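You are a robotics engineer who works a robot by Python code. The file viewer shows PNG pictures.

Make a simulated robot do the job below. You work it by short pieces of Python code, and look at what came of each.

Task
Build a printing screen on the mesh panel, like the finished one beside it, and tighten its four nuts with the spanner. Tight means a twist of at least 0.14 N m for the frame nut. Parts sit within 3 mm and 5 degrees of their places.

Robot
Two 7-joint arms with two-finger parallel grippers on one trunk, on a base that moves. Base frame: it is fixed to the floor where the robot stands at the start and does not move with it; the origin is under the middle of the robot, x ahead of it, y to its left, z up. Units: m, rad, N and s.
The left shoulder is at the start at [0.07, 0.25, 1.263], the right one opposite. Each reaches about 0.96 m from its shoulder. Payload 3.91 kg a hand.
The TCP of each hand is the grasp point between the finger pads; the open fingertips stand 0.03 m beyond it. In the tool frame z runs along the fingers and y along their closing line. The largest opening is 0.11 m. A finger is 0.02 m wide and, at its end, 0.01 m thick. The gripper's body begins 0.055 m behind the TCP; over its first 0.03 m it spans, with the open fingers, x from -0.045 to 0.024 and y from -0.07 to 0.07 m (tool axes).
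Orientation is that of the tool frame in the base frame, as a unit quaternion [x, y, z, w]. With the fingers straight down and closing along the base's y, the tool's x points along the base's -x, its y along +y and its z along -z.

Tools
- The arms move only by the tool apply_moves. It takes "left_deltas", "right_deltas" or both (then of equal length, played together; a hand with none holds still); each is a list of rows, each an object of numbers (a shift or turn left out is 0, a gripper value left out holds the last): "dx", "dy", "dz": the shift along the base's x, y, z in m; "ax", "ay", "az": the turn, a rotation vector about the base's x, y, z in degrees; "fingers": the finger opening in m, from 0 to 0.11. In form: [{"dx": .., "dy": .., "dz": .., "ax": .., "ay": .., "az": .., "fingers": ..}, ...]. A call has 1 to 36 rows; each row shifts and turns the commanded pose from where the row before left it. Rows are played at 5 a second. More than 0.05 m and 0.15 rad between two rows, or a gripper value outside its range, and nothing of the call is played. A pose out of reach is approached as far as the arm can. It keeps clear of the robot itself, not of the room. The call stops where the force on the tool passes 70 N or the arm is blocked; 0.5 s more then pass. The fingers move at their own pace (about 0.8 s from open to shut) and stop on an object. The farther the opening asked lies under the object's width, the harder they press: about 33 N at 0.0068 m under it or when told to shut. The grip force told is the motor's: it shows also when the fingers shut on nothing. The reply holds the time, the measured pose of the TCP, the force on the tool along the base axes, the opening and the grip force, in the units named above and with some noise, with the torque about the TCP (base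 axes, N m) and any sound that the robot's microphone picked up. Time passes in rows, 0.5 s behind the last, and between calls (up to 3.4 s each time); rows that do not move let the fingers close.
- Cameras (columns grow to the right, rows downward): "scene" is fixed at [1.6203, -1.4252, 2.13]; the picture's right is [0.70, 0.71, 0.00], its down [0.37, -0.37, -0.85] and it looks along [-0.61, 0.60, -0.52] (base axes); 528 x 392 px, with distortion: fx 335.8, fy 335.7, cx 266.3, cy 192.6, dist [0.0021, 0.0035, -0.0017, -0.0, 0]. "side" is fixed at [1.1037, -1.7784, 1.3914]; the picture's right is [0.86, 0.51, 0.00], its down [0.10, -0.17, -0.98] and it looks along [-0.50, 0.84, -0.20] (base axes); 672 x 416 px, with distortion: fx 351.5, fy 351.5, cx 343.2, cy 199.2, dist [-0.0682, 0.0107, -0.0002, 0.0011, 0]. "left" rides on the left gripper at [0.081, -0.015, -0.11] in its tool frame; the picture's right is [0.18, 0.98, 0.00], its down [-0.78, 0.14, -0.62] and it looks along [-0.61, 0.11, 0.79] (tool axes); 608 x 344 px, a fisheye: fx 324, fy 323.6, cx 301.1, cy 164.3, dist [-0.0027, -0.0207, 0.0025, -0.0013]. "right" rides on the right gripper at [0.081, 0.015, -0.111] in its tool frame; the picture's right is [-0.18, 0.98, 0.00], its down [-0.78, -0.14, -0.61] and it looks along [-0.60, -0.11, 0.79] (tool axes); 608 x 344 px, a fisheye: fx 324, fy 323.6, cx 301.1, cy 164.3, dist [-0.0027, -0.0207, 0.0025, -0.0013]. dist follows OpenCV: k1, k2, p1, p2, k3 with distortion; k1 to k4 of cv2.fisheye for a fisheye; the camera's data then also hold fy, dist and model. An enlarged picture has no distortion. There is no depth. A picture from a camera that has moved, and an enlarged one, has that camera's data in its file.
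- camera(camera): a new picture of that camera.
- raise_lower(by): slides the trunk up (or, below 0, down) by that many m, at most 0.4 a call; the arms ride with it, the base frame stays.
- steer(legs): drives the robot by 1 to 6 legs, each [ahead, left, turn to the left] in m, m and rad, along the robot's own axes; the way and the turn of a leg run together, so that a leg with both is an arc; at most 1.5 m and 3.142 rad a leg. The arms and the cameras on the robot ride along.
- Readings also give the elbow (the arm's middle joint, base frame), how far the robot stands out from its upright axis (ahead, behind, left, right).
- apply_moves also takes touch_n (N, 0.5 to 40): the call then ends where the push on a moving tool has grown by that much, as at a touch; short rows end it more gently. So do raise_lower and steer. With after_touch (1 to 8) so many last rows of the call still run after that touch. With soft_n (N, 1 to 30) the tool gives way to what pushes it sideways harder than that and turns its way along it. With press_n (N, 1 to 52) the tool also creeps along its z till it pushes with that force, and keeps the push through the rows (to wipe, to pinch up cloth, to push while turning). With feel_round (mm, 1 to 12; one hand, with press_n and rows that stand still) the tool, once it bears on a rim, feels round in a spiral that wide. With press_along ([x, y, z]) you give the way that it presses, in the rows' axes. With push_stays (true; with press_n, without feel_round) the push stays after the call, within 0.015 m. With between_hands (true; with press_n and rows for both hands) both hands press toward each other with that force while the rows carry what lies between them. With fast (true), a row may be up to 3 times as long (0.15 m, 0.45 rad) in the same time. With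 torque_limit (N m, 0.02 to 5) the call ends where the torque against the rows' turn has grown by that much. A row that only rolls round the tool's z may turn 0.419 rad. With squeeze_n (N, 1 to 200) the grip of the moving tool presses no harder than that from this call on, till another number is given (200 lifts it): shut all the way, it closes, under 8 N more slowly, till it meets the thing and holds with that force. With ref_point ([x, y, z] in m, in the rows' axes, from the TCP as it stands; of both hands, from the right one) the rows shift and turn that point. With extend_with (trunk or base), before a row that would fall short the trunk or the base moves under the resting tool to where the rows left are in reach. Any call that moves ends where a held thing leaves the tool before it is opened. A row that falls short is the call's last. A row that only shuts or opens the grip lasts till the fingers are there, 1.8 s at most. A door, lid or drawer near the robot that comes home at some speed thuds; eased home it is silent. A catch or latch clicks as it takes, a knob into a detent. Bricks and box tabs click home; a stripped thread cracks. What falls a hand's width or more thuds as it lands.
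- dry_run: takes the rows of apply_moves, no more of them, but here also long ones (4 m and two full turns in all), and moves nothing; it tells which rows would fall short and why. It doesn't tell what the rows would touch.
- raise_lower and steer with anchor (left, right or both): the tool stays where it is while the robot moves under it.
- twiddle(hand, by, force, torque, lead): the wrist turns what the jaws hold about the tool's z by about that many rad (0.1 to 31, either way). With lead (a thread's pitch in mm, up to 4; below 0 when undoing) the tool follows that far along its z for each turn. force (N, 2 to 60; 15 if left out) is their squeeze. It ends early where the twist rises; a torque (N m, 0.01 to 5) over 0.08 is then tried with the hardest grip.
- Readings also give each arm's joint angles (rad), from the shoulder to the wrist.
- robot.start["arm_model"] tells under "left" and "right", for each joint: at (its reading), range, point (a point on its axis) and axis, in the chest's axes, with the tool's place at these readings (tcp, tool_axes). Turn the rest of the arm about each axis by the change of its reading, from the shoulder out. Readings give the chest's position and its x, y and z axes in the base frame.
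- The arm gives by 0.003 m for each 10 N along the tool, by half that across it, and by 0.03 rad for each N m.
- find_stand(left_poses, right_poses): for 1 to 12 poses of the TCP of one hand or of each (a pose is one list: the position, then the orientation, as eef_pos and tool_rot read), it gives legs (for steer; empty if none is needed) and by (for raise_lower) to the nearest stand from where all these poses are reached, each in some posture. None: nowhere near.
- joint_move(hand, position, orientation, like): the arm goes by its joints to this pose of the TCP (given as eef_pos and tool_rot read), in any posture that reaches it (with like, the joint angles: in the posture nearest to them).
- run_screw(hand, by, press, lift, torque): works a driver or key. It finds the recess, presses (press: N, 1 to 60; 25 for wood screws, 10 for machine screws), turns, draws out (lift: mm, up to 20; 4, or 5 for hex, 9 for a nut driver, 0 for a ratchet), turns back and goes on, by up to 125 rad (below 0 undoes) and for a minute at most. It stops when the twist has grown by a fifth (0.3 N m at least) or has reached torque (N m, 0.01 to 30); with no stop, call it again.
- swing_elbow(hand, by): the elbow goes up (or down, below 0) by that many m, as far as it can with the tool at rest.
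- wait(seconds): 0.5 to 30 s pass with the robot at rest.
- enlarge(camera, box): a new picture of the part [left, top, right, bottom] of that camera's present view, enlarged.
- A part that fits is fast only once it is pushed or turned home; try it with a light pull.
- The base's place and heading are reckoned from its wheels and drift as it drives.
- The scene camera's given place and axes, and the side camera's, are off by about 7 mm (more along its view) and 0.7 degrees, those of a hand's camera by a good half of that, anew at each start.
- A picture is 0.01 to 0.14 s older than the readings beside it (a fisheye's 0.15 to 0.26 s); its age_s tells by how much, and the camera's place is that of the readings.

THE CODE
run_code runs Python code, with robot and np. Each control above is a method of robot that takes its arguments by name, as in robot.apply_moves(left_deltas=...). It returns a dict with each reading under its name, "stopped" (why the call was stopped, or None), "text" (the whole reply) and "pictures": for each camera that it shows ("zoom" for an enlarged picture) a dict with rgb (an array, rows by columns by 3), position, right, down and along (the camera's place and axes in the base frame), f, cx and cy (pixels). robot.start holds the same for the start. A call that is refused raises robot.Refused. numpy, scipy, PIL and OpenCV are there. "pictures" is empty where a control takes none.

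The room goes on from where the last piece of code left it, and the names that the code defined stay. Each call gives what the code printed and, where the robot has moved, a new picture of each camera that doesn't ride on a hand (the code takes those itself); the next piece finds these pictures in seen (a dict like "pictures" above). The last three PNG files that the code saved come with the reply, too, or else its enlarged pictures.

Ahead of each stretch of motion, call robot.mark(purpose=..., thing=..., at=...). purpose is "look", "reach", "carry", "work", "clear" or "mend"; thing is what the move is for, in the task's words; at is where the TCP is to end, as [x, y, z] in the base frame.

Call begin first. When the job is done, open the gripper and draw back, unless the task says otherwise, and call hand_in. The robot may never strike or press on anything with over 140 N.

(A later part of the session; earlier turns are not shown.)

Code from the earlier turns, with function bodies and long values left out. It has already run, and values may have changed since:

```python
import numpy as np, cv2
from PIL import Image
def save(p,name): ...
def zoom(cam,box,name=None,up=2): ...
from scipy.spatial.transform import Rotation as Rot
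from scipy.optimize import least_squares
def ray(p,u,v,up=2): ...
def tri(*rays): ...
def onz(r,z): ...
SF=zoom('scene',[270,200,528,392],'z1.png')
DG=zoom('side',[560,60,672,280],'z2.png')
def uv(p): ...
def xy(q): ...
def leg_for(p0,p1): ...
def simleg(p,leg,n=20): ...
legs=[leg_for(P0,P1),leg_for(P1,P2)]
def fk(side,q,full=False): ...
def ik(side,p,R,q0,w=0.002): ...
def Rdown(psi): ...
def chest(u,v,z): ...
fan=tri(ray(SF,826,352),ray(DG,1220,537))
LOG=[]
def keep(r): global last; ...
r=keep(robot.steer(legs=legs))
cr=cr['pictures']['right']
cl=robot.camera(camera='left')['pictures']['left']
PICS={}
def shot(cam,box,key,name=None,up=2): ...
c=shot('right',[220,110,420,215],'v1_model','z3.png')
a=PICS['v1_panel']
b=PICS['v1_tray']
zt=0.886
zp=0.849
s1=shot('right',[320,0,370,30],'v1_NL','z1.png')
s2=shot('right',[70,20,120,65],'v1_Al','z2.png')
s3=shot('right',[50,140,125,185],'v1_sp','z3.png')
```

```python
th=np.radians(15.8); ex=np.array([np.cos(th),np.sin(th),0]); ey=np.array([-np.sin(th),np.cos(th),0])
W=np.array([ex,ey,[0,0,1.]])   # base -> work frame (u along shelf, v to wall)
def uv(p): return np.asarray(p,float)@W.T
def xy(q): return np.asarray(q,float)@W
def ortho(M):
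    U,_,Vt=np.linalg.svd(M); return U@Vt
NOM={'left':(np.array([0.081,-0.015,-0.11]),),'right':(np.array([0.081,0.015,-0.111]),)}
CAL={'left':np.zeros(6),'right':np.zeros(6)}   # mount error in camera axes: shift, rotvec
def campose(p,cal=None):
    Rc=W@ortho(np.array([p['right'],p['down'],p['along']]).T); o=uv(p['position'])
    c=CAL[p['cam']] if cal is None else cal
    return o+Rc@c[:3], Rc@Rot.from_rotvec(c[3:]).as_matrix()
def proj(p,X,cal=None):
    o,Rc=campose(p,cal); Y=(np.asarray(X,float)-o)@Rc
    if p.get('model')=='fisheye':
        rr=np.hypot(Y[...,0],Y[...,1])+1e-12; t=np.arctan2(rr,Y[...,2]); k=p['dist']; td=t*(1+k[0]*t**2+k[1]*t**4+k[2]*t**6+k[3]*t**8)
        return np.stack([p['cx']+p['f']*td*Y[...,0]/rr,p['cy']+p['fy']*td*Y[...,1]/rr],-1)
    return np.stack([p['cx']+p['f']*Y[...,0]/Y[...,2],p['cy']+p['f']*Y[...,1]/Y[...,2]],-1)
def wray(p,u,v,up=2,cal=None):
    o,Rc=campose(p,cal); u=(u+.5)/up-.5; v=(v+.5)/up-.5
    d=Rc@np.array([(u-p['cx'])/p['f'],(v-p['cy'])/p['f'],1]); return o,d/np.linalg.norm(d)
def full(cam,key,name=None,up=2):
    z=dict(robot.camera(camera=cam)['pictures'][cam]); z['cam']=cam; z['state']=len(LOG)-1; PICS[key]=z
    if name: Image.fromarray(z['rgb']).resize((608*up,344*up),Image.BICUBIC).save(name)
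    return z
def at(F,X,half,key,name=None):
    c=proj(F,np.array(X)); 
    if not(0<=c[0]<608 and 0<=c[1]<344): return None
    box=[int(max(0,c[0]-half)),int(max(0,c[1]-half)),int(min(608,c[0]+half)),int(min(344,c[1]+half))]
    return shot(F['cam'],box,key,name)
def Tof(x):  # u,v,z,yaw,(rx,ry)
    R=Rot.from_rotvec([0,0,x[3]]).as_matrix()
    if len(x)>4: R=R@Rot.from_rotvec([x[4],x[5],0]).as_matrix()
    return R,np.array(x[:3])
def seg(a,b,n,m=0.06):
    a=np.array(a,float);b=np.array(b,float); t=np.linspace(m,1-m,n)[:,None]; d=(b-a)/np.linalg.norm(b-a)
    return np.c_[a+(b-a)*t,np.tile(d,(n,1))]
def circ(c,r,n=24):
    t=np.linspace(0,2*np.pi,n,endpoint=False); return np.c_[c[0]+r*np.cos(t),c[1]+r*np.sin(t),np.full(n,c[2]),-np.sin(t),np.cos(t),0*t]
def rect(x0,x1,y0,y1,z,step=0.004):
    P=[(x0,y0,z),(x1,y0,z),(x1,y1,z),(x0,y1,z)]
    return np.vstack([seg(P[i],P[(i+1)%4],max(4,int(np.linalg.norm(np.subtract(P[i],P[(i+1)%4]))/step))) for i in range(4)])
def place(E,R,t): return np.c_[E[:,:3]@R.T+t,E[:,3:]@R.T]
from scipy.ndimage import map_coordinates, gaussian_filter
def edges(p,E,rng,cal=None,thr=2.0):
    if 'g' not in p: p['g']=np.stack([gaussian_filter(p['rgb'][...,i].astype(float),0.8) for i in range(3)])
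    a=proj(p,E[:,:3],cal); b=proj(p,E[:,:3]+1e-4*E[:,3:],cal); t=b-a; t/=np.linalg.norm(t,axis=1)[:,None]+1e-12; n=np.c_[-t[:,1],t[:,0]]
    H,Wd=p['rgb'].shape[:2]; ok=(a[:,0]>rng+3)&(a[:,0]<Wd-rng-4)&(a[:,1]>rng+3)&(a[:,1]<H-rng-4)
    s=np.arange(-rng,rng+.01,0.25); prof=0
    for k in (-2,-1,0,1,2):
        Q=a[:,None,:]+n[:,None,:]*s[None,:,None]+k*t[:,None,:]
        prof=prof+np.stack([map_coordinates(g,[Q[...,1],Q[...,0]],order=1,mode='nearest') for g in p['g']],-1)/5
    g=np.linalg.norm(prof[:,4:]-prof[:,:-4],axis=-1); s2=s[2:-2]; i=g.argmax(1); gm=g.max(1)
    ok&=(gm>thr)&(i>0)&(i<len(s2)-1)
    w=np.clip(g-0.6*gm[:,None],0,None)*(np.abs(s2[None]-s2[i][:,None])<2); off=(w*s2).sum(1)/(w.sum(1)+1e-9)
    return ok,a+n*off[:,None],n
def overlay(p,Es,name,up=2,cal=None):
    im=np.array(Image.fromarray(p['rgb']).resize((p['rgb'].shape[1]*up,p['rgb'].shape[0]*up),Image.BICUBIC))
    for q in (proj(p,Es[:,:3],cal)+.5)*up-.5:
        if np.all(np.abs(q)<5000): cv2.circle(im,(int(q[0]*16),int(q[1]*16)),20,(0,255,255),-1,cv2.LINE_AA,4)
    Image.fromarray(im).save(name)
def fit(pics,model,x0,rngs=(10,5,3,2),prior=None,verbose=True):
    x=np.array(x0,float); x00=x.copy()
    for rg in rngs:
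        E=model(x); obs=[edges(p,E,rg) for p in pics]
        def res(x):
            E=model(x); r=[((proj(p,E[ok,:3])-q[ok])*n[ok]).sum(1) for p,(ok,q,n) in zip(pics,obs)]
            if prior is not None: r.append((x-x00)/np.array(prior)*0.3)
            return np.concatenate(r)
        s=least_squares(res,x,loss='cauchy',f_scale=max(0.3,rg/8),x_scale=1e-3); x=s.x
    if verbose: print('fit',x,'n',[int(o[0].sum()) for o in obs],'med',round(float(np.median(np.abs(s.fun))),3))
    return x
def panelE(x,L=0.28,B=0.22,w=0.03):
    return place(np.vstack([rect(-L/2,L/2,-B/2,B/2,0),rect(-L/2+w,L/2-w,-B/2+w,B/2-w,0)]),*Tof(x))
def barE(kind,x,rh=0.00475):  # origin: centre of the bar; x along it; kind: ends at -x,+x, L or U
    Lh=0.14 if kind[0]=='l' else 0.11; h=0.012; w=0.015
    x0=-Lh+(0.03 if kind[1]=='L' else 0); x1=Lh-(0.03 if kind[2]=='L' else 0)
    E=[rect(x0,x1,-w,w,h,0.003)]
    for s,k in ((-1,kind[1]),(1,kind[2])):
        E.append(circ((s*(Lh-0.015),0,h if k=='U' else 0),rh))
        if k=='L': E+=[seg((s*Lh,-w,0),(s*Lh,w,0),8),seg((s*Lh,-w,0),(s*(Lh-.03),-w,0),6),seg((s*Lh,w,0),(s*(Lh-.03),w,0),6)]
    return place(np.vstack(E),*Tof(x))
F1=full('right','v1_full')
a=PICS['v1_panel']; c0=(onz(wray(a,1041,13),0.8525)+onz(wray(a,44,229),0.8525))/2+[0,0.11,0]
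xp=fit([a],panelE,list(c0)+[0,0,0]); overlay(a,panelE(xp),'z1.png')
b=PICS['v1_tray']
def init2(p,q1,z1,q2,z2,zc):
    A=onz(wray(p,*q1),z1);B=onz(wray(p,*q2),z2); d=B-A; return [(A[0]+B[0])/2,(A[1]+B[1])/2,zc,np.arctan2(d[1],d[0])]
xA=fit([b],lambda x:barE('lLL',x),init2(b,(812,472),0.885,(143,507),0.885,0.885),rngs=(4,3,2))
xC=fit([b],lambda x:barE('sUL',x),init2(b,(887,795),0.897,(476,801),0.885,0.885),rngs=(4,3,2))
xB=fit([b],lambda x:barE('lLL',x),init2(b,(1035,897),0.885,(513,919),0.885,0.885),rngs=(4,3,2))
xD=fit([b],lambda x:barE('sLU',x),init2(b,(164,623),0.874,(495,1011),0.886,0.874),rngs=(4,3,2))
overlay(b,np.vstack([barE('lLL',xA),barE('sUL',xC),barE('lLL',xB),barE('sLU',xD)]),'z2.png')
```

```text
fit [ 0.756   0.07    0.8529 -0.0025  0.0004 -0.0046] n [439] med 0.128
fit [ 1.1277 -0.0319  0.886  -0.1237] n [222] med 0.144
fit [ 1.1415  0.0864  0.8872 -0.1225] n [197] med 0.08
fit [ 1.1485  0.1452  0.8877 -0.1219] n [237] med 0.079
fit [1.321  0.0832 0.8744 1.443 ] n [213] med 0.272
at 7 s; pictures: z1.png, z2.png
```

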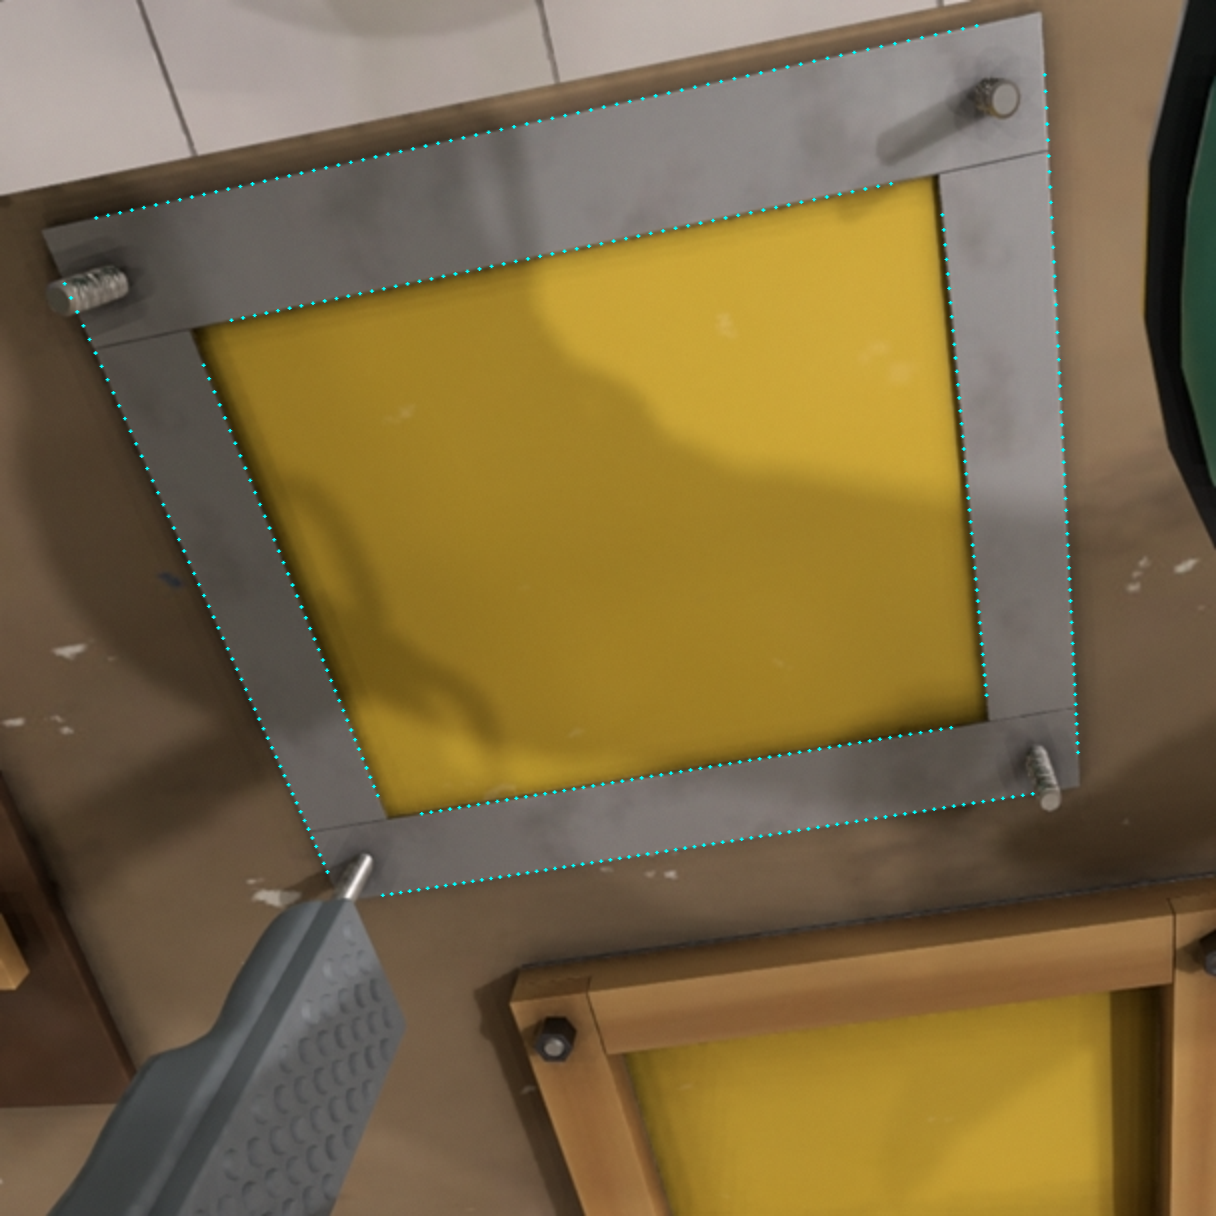

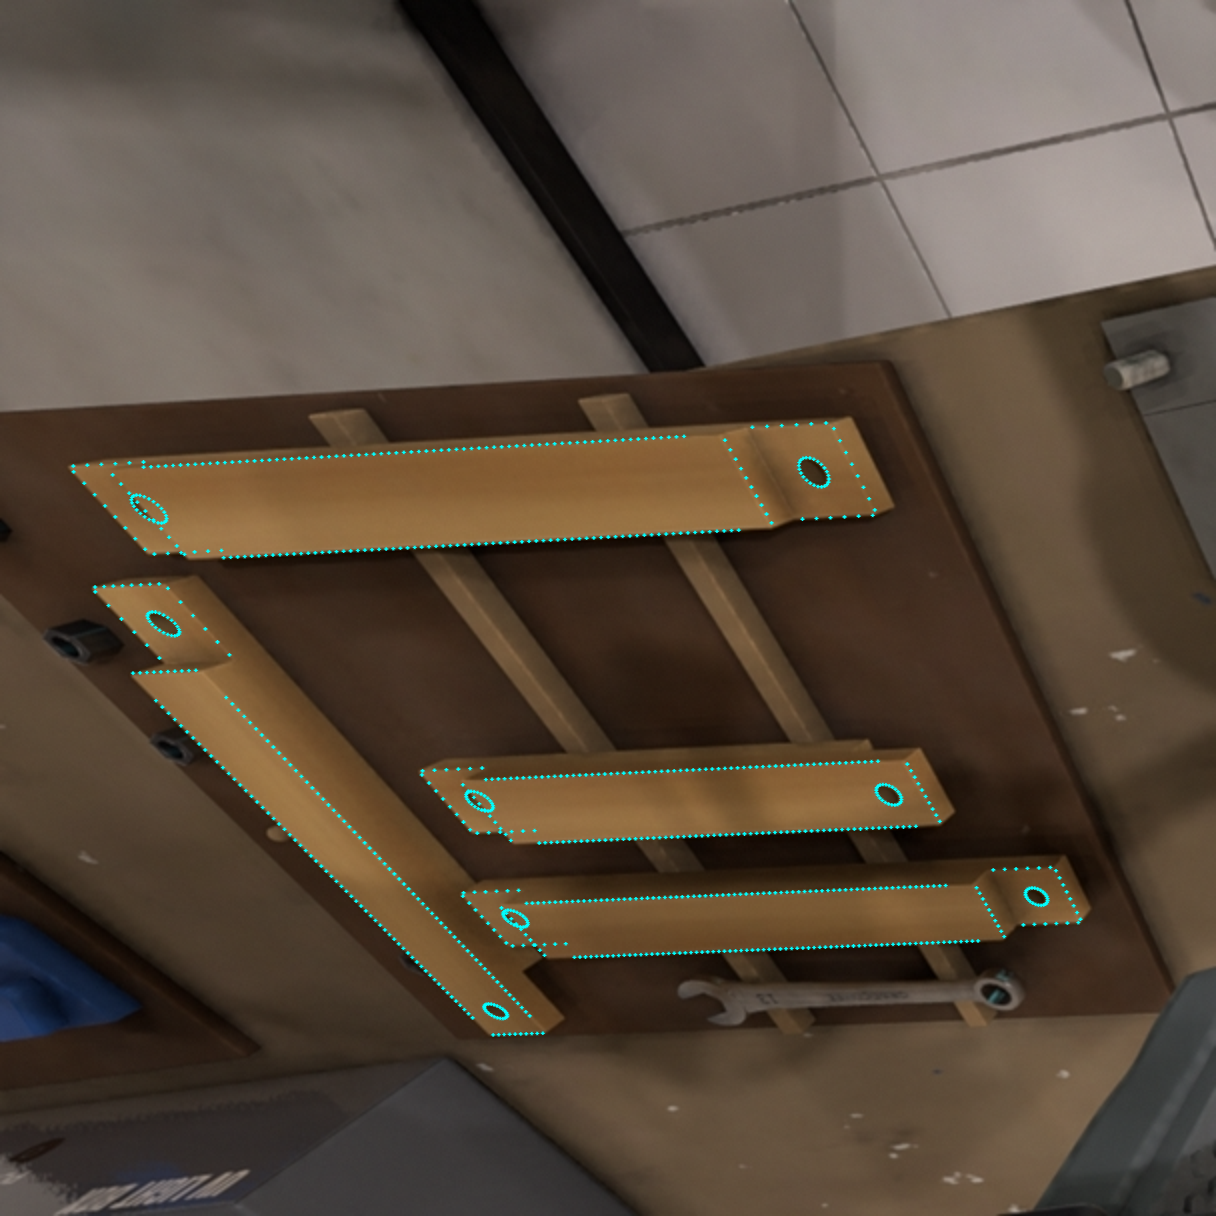

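```python
for k,X in dict(a=(0.69,0.14,0.853),b=(0.83,0.14,0.853),c=(0.68,0.06,0.853),d=(0.84,0.06,0.853)).items(): at(F1,X,55,'v1_p'+k)
V1P=[PICS[k] for k in ('v1_pa','v1_pb','v1_pc','v1_pd') if k in PICS]
xp1=fit(V1P+[a],panelE,xp,rngs=(5,3))
def pose(side,r=None):
    r=r or last; return uv(r[side+'_eef_pos']), W@Rot.from_quat(r[side+'_tool_rot']).as_matrix()
def heading(R): return np.degrees(np.arctan2(R[1,0],R[0,0]))
def rv(ax,deg): return Rot.from_rotvec(np.array(ax,float)*np.radians(deg)).as_matrix()
def tochest(p,R):
    C=np.array(last['chest axes']); return C@(xy(p)-np.array(last['chest position'])), C@W.T@R
def fromchest(P): return uv(np.array(last['chest position'])+np.asarray(P)@np.array(last['chest axes']))
def quat(R): return [float(v) for v in Rot.from_matrix(W.T@R).as_quat()]
def fl(p): return [float(v) for v in xy(p)]
for s in ('left','right'): print(s,pose(s)[0],heading(pose(s)[1]),uv(last[s+'_elbow']))
print('robot',uv(list(last['robot x, y, heading'][:2])+[0]))
pLo=np.array([0.47,0.05,1.07]); RLo=rv([0,1,0],-22)@Rdown(180); print(RLo)
ql=np.array(last['left_joint angles'])
for q0 in (ql,[0.9,0.6,1.0,1.9,-1.2,-1.5,-1.0],[0.9,0.9,1.3,1.9,-1.2,-1.3,-1.0],[0.9,0.6,1.0,1.9,1.9,1.5,2.0]):
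    q,e=ik('left',*tochest(pLo,RLo),np.array(q0)); print(q,round(e,4),'elbow',fromchest(fk('left',q,True)[2][3]))
q,e=ik('left',*tochest(pLo,RLo),np.array([0.9,0.6,1.0,1.9,-1.2,-1.5,-1.0])); qLo=q
for t in np.linspace(0,1,6):
    p,R,P,_=fk('left',ql+(qLo-ql)*t,True); print(round(t,1),fromchest(p),fromchest(P[3]))
```

```text
fit [ 0.7559  0.07    0.853  -0.0026  0.0007 -0.0041] n [128, 126, 101, 135, 439] med 0.178
left [0.256  0.0263 1.109 ] -89.28764836463822 [ 0.5902 -0.0306  1.148 ]
right [0.6881 0.037  1.1813] -89.53969445158803 [1.0312 0.0064 1.2296]
robot [ 0.7242 -0.4605  0.    ]
[[-0.9272  0.      0.3746]
 [ 0.      1.      0.    ]
 [-0.3746  0.     -0.9272]]
[ 2.2845 -0.4014  2.5656  1.9782 -1.8747 -1.1643 -2.7267] 0.0098 elbow [ 0.614  -0.1024  1.4941]
[ 0.6465  0.6419 -0.322   1.9919  1.3343 -2.0071 -0.7289] 0.0001 elbow [ 0.2344 -0.189   1.0156]
[ 2.2584 -0.3741  2.5656  2.2003 -1.5393 -1.106   3.002 ] 0.0977 elbow [ 0.6037 -0.0936  1.4889]
[ 0.4796 -0.4014  0.3799  1.9882  2.8623  2.0071  1.1986] 0.1625 elbow [ 0.6186 -0.207   0.9424]
0.0 [0.2557 0.0219 1.112 ] [ 0.5878 -0.0315  1.1468]
0.2 [0.2014 0.0821 1.188 ] [ 0.5134 -0.0324  1.1019]
0.4 [0.2226 0.1346 1.2588] [ 0.4387 -0.0516  1.0622]
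0.6 [0.3099 0.166  1.2631] [ 0.366  -0.0866  1.0323]
0.8 [0.4102 0.1449 1.1837] [ 0.2973 -0.1339  1.0158]
1.0 [0.47   0.05   1.0699] [ 0.2344 -0.189   1.0156]
at 7 s; pictures: 029_zoom.png, 030_zoom.png, 031_zoom.png
```

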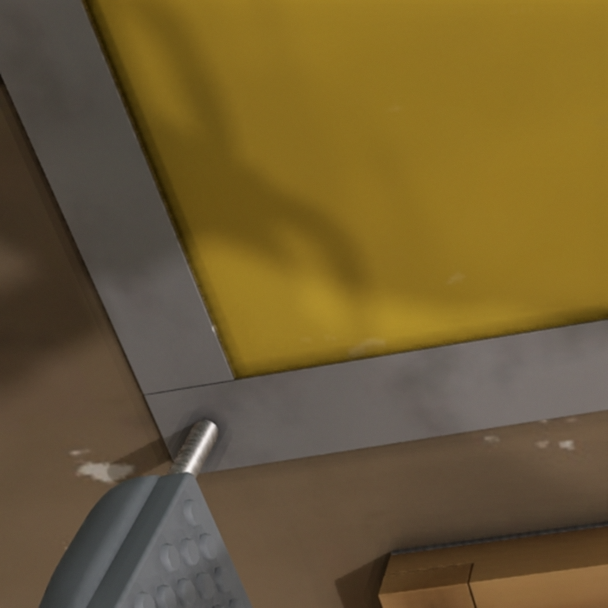

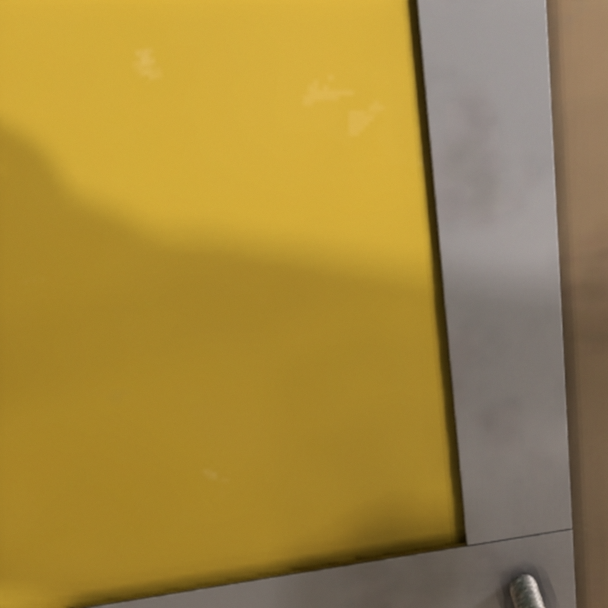

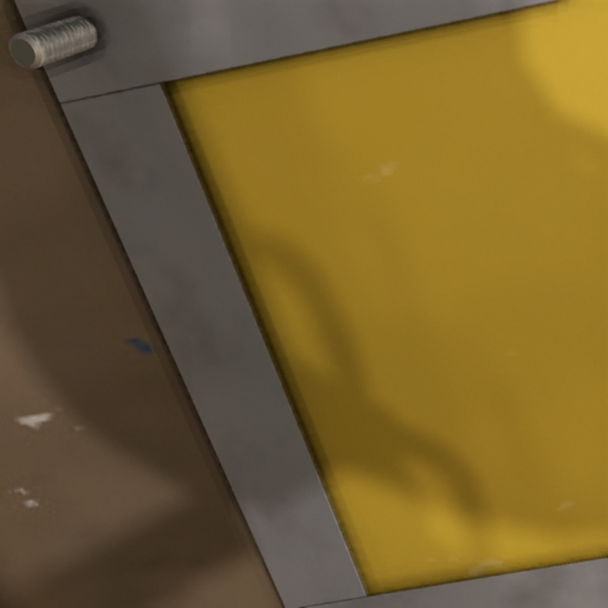

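```python
def dense(p0,R0,f0,wps,rad=0.04):
    P=[np.array(p0,float)]+[np.array(w[0],float) for w in wps]
    Rs=[R0]; Fs=[f0]
    for w in wps:
        Rs.append(Rs[-1] if len(w)<2 or w[1] is None else w[1]); Fs.append(Fs[-1] if len(w)<3 or w[2] is None else w[2])
    n=len(P)-1; ts=np.linspace(0,n,n*200+1)
    L=[np.linalg.norm(P[i+1]-P[i])+1e-9 for i in range(n)]
    def lin(t):
        i=min(int(t),n-1); s=t-i
        return P[i]+(P[i+1]-P[i])*s, Rot.from_rotvec(Rot.from_matrix(Rs[i+1]@Rs[i].T).as_rotvec()*s).as_matrix()@Rs[i], Fs[i]+(Fs[i+1]-Fs[i])*s
    out=[]
    for t in ts:
        p,R,f=lin(t); k=int(round(t))
        if 0<k<n:
            a=min(0.5,rad/L[k-1]); b=min(0.5,rad/L[k])
            if k-a<t<k+b:
                s=(t-k+a)/a*0.5 if t<k else 0.5+(t-k)/b*0.5
                A=P[k]+(P[k-1]-P[k])*a; B=P[k]+(P[k+1]-P[k])*b
                p=(1-s)**2*A+2*s*(1-s)*P[k]+s*s*B
        out.append((p,R,f))
    return out
def cost(D,v,w):
    c=[0]
    for a,b in zip(D[:-1],D[1:]):
        ang=np.arccos(np.clip((np.trace(b[1]@a[1].T)-1)/2,-1,1))
        c.append(c[-1]+max(np.linalg.norm(b[0]-a[0])/v,ang/w,1e-7))
    return np.array(c)
def profile(n,ramp=2.5):
    k=np.arange(n)+0.5; sp=np.minimum(1,np.minimum(k,n-k)/ramp); return np.r_[0,np.cumsum(sp)]
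def sample(D,c,prof):
    out=[]
    for s in prof/prof[-1]*c[-1]:
        i=min(max(np.searchsorted(c,s)-1,0),len(c)-2); t=np.clip((s-c[i])/(c[i+1]-c[i]),0,1); a,b=D[i],D[i+1]
        out.append((a[0]+(b[0]-a[0])*t,Rot.from_rotvec(Rot.from_matrix(b[1]@a[1].T).as_rotvec()*t).as_matrix()@a[1],a[2]+(b[2]-a[2])*t))
    return out
FING={'left':0.11,'right':0.11}
def torows(S,side):
    rows=[]; fcur=FING[side]
    for a,b in zip(S[:-1],S[1:]):
        d=xy(b[0]-a[0]); w=np.degrees(xy(Rot.from_matrix(b[1]@a[1].T).as_rotvec()))
        row=dict(dx=float(d[0]),dy=float(d[1]),dz=float(d[2]),ax=float(w[0]),ay=float(w[1]),az=float(w[2]))
        if abs(b[2]-fcur)>0.0035 or (b is S[-1] and abs(b[2]-fcur)>1e-5):
            fcur=b[2] if abs(b[2]-S[-1][2])>0.0035 else S[-1][2]
            if b is S[-1] or abs(fcur-a[2])>0: row['fingers']=float(fcur)
        rows.append(row)
    return rows
def plan(v=0.044,w=0.135,rad=0.04,nmin=2,start=None,**hands):
    Ds={s:dense(*((start or {}).get(s) or pose(s)),FING[s],wps,rad) for s,wps in hands.items()}; cs={s:cost(D,v,w) for s,D in Ds.items()}
    tot=max(c[-1] for c in cs.values()); n=nmin
    while profile(n)[-1]<tot: n+=1
    Ss={s:sample(Ds[s],cs[s],profile(n)) for s in Ds}
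    return {s+'_deltas':torows(Ss[s],s) for s in Ss},{s:Ss[s][-1] for s in Ss}
def report(r,sides=('right',),goal=None):
    for s in sides:
        p,R=pose(s,r); e=''
        if goal and s in goal: e=f" err mm {(p-goal[s][0])*1e3} deg {np.degrees(Rot.from_matrix(R@goal[s][1].T).as_rotvec())}"
        print(s,p,'hd',round(heading(R),2),'zax',R[:,2],'F',uv(r[s+'_contact_force']).round(1),'T',uv(r[s+'_torque']).round(2),'w',r[s+'_width'],'g',r[s+'_grip_force'],e,'\n   q',r[s+'_joint angles'],'elb',uv(r[s+'_elbow']))
    extra={k:v for k,v in r.items() if k not in robot.start or k=='stopped'}; print('  t',r['time'],'chest z',r['chest position'][2],extra)
def go(opts=None,dry=False,tail=0,**kw):
    rows,goal=plan(**kw)
    for k in rows: rows[k]=rows[k]+[{} for _ in range(tail)]
    if dry:
        print(len(list(rows.values())[0]),'rows',robot.dry_run(**rows)['text']); return
    r=keep(robot.apply_moves(**rows,**(opts or {})))
    for s in goal: FING[s]=goal[s][2]
    report(r,tuple(goal),goal); return r
aA=np.degrees(xA[3]); dA=np.array([np.cos(xA[3]),np.sin(xA[3]),0])
viewA=(np.array([xA[0],xA[1],1.095])-0.085*dA,Rdown(180+aA),0.07)
go(dry=True,right=[viewA])
for q0 in ([0.9,0.9,-1.1,1.9,1.2,-1.6,-1.0],[0.8,0.8,-0.7,1.9,1.2,-1.8,-1.0]):
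    q,e=ik('left',*tochest(pLo,RLo),np.array(q0)); print(q,round(e,4),'elbow',fromchest(fk('left',q,True)[2][3]))
qLo=q
for t in np.linspace(0,1,6):
    p,R,P,_=fk('left',ql+(qLo-ql)*t,True); print(round(t,1),fromchest(p),fromchest(P[3]))
```

```text
16 rows every row is in reach
[ 0.979   0.9834 -0.871   1.9919  1.6003 -1.5707 -0.6829] 0.0 elbow [ 0.1445 -0.1988  1.1428]
[ 0.7592  0.8235 -0.5441  1.9919  1.4702 -1.7955 -0.6909] 0.0 elbow [ 0.1826 -0.1953  1.072 ]
0.0 [0.2557 0.0219 1.112 ] [ 0.5878 -0.0315  1.1468]
0.2 [0.1861 0.0857 1.2216] [ 0.4995 -0.0275  1.1102]
0.4 [0.2157 0.1411 1.3216] [ 0.4113 -0.0454  1.0802]
0.6 [0.3228 0.1785 1.3244] [ 0.327  -0.0821  1.0614]
0.8 [0.4275 0.1575 1.2134] [ 0.2497 -0.1336  1.0577]
1.0 [0.47 0.05 1.07] [ 0.1826 -0.1953  1.072 ]
at 7 s; pictures: scene, side
```

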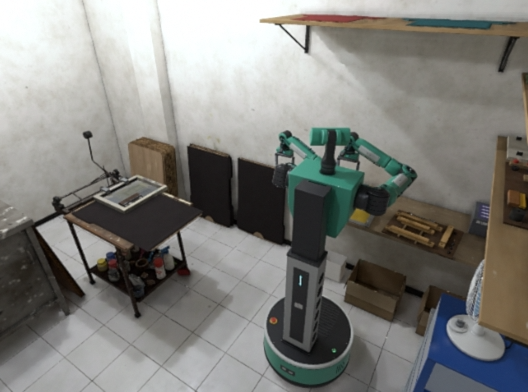

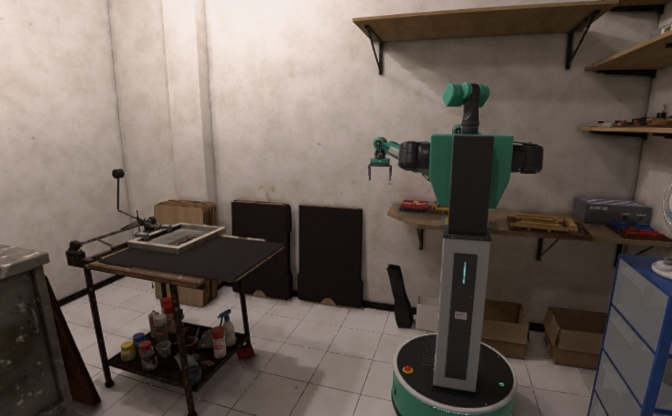

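```python
robot.mark(purpose='reach',thing='front long bar',at=fl([xA[0],xA[1],0.907]))
r=go(right=[viewA])
robot.mark(purpose='reach',thing='mesh panel (left hand ready beside it, elbow clear of it)',at=fl(pLo))
try:
    r=keep(robot.joint_move(hand='left',position=fl(pLo),orientation=quat(RLo),like=[float(v) for v in qLo])); report(r,('left','right'),{'left':(pLo,RLo),'right':viewA})
except robot.Refused as e: print('refused',e)
F2=full('right','v2_full','r.png'); G2=full('left','g2_full','l.png')
```

```text
right [ 1.0456 -0.0216  1.0964] hd 172.92 zax [-0.0039  0.0008 -1.    ] F [ 0.   0.4 -0.2] T [-0.03 -0.01  0.02] w 0.0698 g 0.0  err mm [ 2.2724 -0.2107  1.4   ] deg [0.0455 0.2246 0.0085] 
   q [1.518, 1.255, -1.436, 2.241, -1.532, 1.641, -0.449] elb [ 1.3454 -0.2448  1.2604]
  t 11.3 chest z 1.2625 {'stopped': None, "right joints allow a turn about the tool's z of": [3.316, -2.443]}
refused it found no way there; nothing moved
at 11 s; pictures: scene, side, r.png, l.png
```

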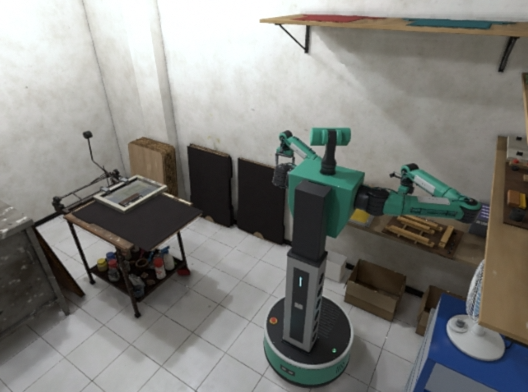

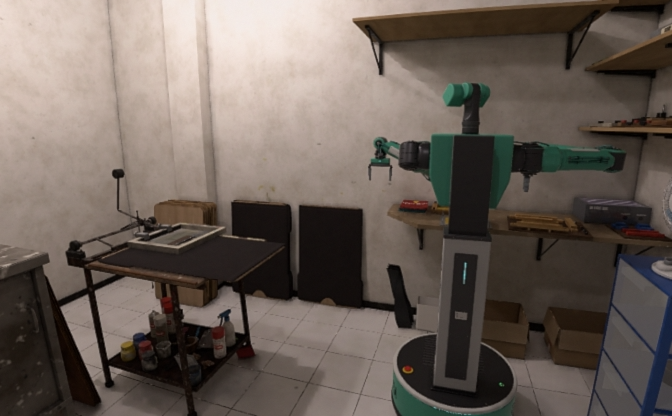

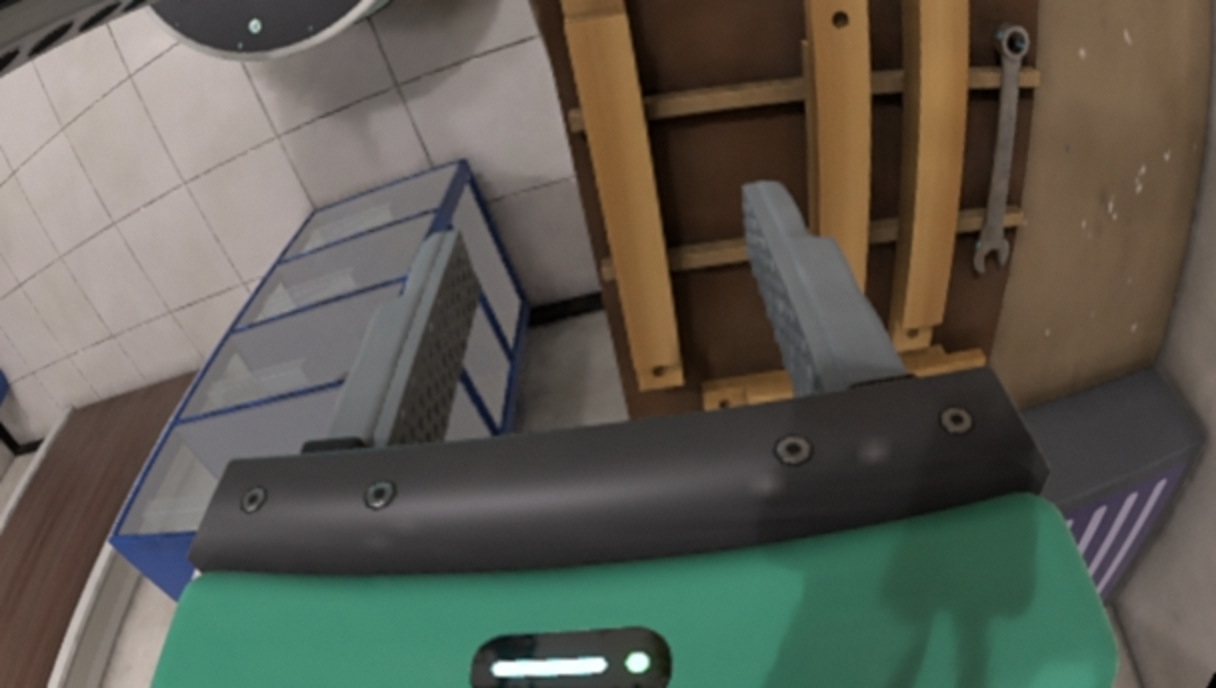

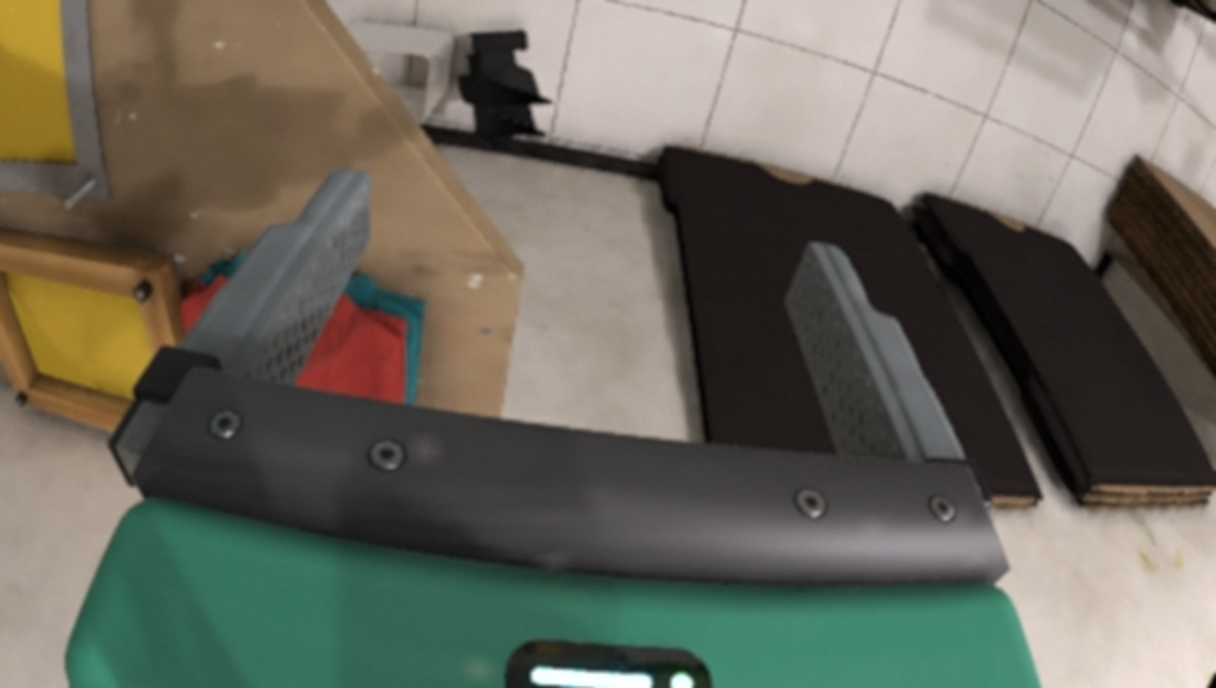

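```python
def barpt(x,s,z=0.0): return np.array([x[0]+s*np.cos(x[3]),x[1]+s*np.sin(x[3]),x[2]+z])
v2=[shot('right',[240,0,400,215],'v2_A','z1.png'),shot('right',[370,0,550,200],'v2_CB','z2.png')]
for k,X in dict(Ar=barpt(xA,0.115),Al=barpt(xA,-0.08),Cl=barpt(xC,-0.07),Br=barpt(xB,0.115),Bl=barpt(xB,-0.06)).items():
    z=at(F2,X,35,'v2_'+k)
    if z is not None: v2.append(z)
v2.append(shot('right',[470,5,540,145],'v2_sp','z3.png'))
V2=v2
xA2=fit(V2,lambda x:barE('lLL',x),xA,rngs=(25,12,6,3))
xC2=fit(V2,lambda x:barE('sUL',x),xC+xA2-xA,rngs=(12,6,3))
xB2=fit(V2,lambda x:barE('lLL',x),xB+xA2-xA,rngs=(12,6,3))
E=np.vstack([barE('lLL',xA2),barE('sUL',xC2),barE('lLL',xB2)])
overlay(V2[0],E,'z1.png');overlay(V2[1],E,'z2.png')
print(xA2-xA,xC2-xC,xB2-xB)
print(F2['position'],last['right_eef_pos'])
```

```text
fit [ 1.1277 -0.0296  0.8842 -0.1243] n [213, 0, 95, 53, 0, 0, 0, 0] med 0.243
fit [ 1.1433  0.0898  0.8804 -0.1239] n [61, 136, 0, 0, 60, 12, 32, 0] med 0.143
fit [ 1.1529  0.149   0.8808 -0.1235] n [0, 238, 0, 0, 2, 89, 71, 143] med 0.159
[ 0.      0.0023 -0.0018 -0.0006] [ 0.0019  0.0034 -0.0068 -0.0015] [ 0.0044  0.0038 -0.0069 -0.0016]
[0.9306 0.267  1.2067] [1.012, 0.2639, 1.0964]
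at 11 s; pictures: z3.png, z1.png, z2.png
```

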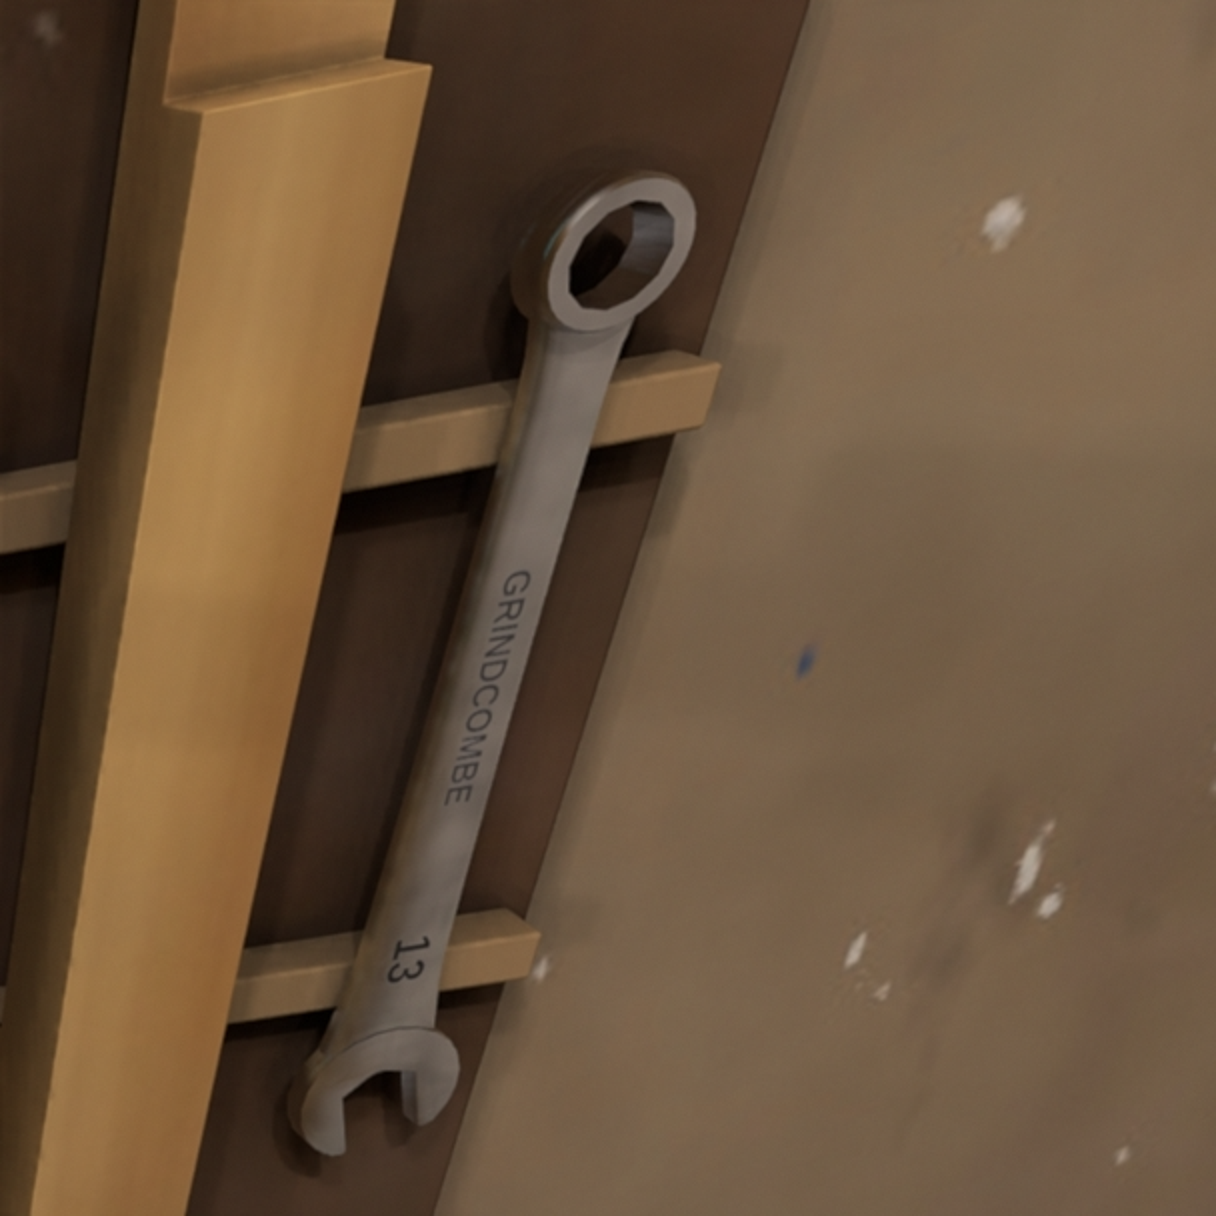

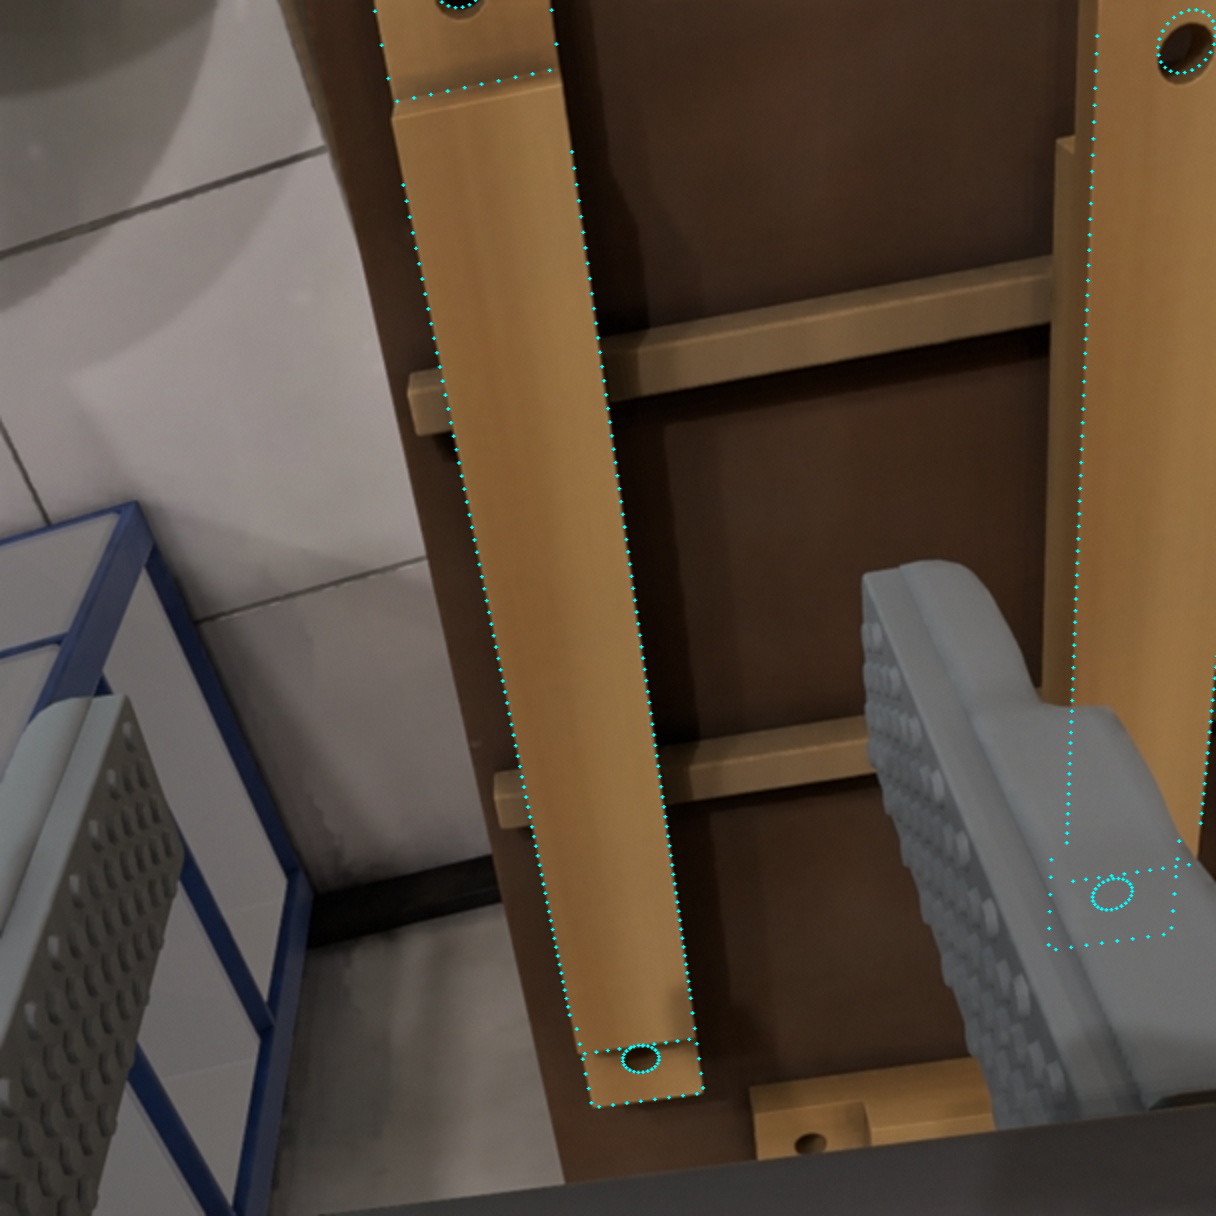

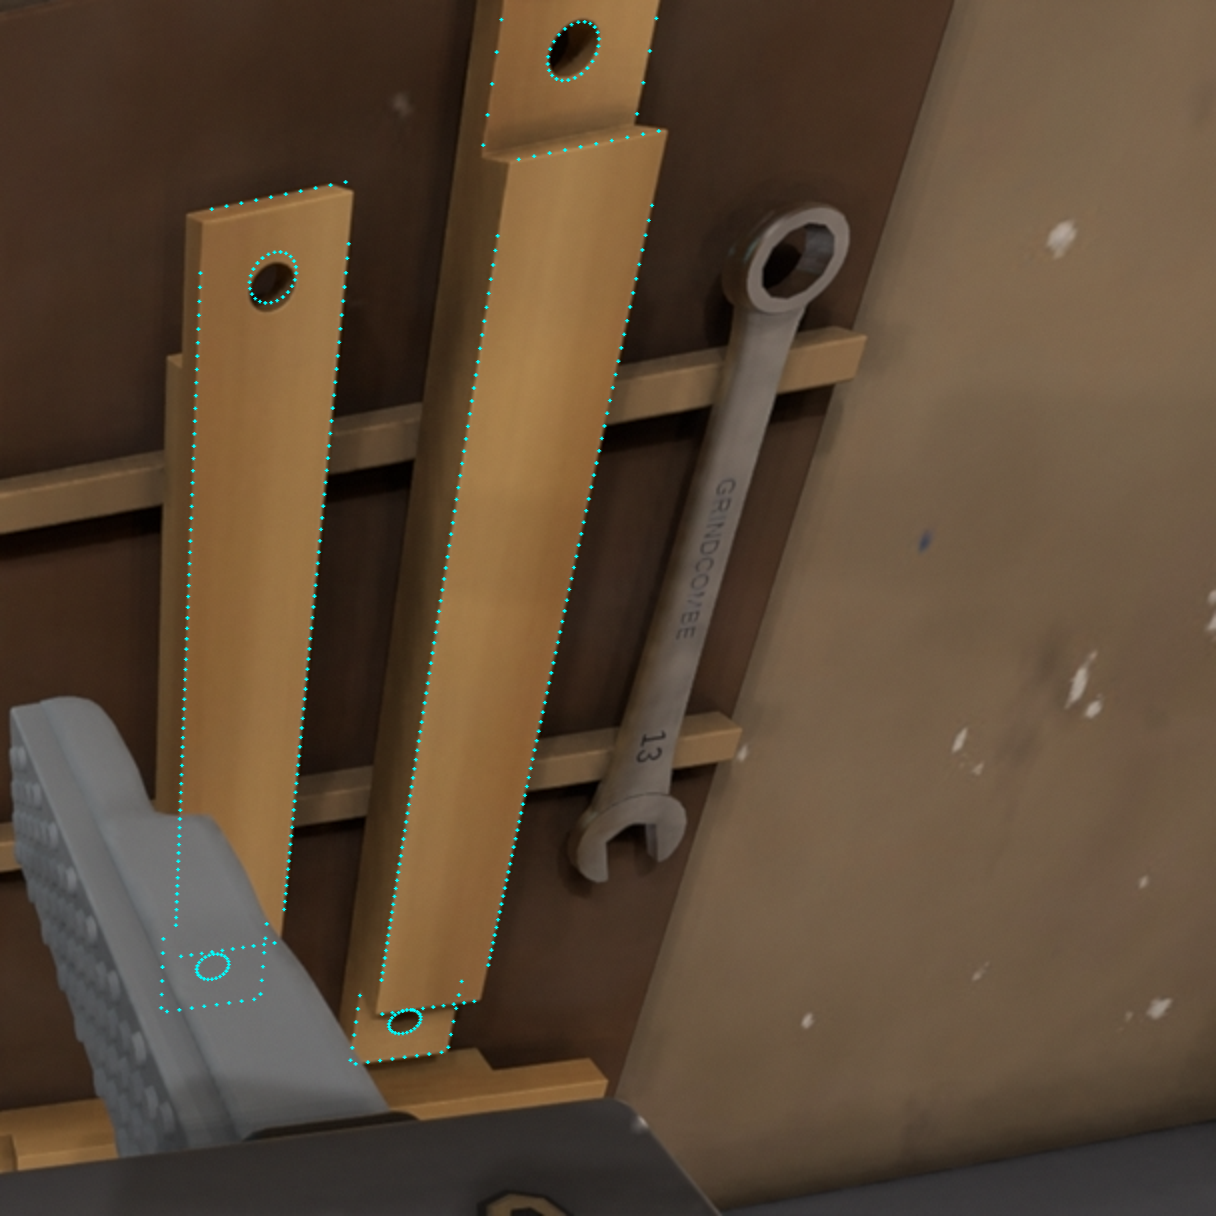

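```python
def pnp(obs,x0,prior=None):
    def res(x):
        R,t=Tof(x); r=[proj(p,R@np.array(m)+t)-((np.array(q)+.5)/2-.5) for p,m,q in obs]
        return np.concatenate(r)
    s=least_squares(res,x0,x_scale=1e-3); print('pnp',s.x,np.abs(s.fun).max().round(2)); return s.x
pa,pb=PICS['v2_A'],PICS['v2_CB']
xA2=pnp([(pa,(-.11,-.015,.012),(393,120)),(pa,(-.11,.015,.012),(561,82)),(pa,(.14,-.015,0),(592,1107)),(pa,(.14,.015,0),(703,1093))],xA)
xC2=pnp([(pb,(-.11,-.015,.012),(203,222)),(pb,(-.11,.015,.012),(353,191)),(pb,(-.095,0,.012),(272,286)),(pb,(0.062,.015,.012),(284,915))],xC)
def barE(kind,x,rh=0.00475,sh=0.03,w=0.015,h=0.012,dL=0.0):
    Lh=(0.14 if kind[0]=='l' else 0.11)
    x0=-Lh+(sh if kind[1]=='L' else -dL); x1=Lh-(sh if kind[2]=='L' else -dL); n=int((Lh*2-0.03)/0.003)
    E=[seg((x0,-w,h),(x1,-w,h),n,0.02),seg((x0,w,h),(x1,w,h),n,0.02),seg((x0,-w,h),(x0,w,h),10),seg((x1,-w,h),(x1,w,h),10)]
    for s,k in ((-1,kind[1]),(1,kind[2])):
        E.append(circ((s*(Lh-0.015),0,h if k=='U' else 0),rh))
        if k=='L': E+=[seg((s*(Lh+dL),-w,0),(s*(Lh+dL),w,0),10),seg((s*Lh,-w,0),(s*(Lh-.02),-w,0),6),seg((s*Lh,w,0),(s*(Lh-.02),w,0),6)]
    return place(np.vstack(E),*Tof(x))
for nm,kind,x0 in (('A','lLL',xA2),('B','lLL',xB2)):
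    x=fit(V2,lambda x:barE(kind,x),x0,rngs=(4,3,2))
    y=fit(V2,lambda x:barE(kind,x[:6],*x[6:]),list(x)+[0,0,0.00475,0.03,0.015,0.012,0],rngs=(4,3,2,2),prior=[1,1,1,1,.02,.02,1e-3,1e-3,1e-3,1e-3,1e-3]); print('dims mm',y[6:]*1e3)
    if nm=='A': xA2=x
    else: xB2=x
xC2=fit(V2,lambda x:barE('sUL',x),xC2,rngs=(4,3,2))
print(xA2-xA,xC2-xC,xB2-xB)
E=np.vstack([barE('lLL',xA2),barE('sUL',xC2),barE('lLL',xB2)])
overlay(PICS['v2_Ar'],E,'z1.png');overlay(PICS['v2_Al'],E,'z2.png');overlay(PICS['v2_Cl'],E,'z3.png')
```

```text
pnp [ 1.1307 -0.03    0.881  -0.125 ] 0.97
pnp [ 1.1428  0.0858  0.8914 -0.1269] 1.85
fit [ 1.1302 -0.03    0.8816 -0.1246] n [239, 0, 105, 49, 0, 0, 0, 0] med 0.152
fit [ 1.1299 -0.0299  0.8819 -0.1245 -0.0028 -0.0017  0.0046  0.0306  0.015   0.0123 -0.    ] n [236, 0, 107, 59, 0, 0, 0, 0] med 0.119
dims mm [ 4.6296 30.5893 14.9669 12.3211 -0.0101]
fit [ 1.153   0.149   0.8807 -0.1235] n [0, 253, 0, 0, 2, 86, 79, 151] med 0.148
fit [ 1.1522  0.1485  0.8818 -0.124  -0.0015 -0.001   0.0046  0.0305  0.0149  0.0121 -0.0001] n [0, 259, 0, 0, 2, 98, 79, 151] med 0.126
dims mm [ 4.5718 30.4736 14.9384 12.0728 -0.0827]
fit [ 1.1453  0.0895  0.8804 -0.1239] n [75, 147, 0, 0, 83, 14, 32, 0] med 0.162
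[ 0.0025  0.0019 -0.0044 -0.0009] [ 0.0038  0.0032 -0.0068 -0.0014] [ 0.0045  0.0038 -0.007  -0.0016]
at 11 s; pictures: z1.png, z2.png, z3.png
```

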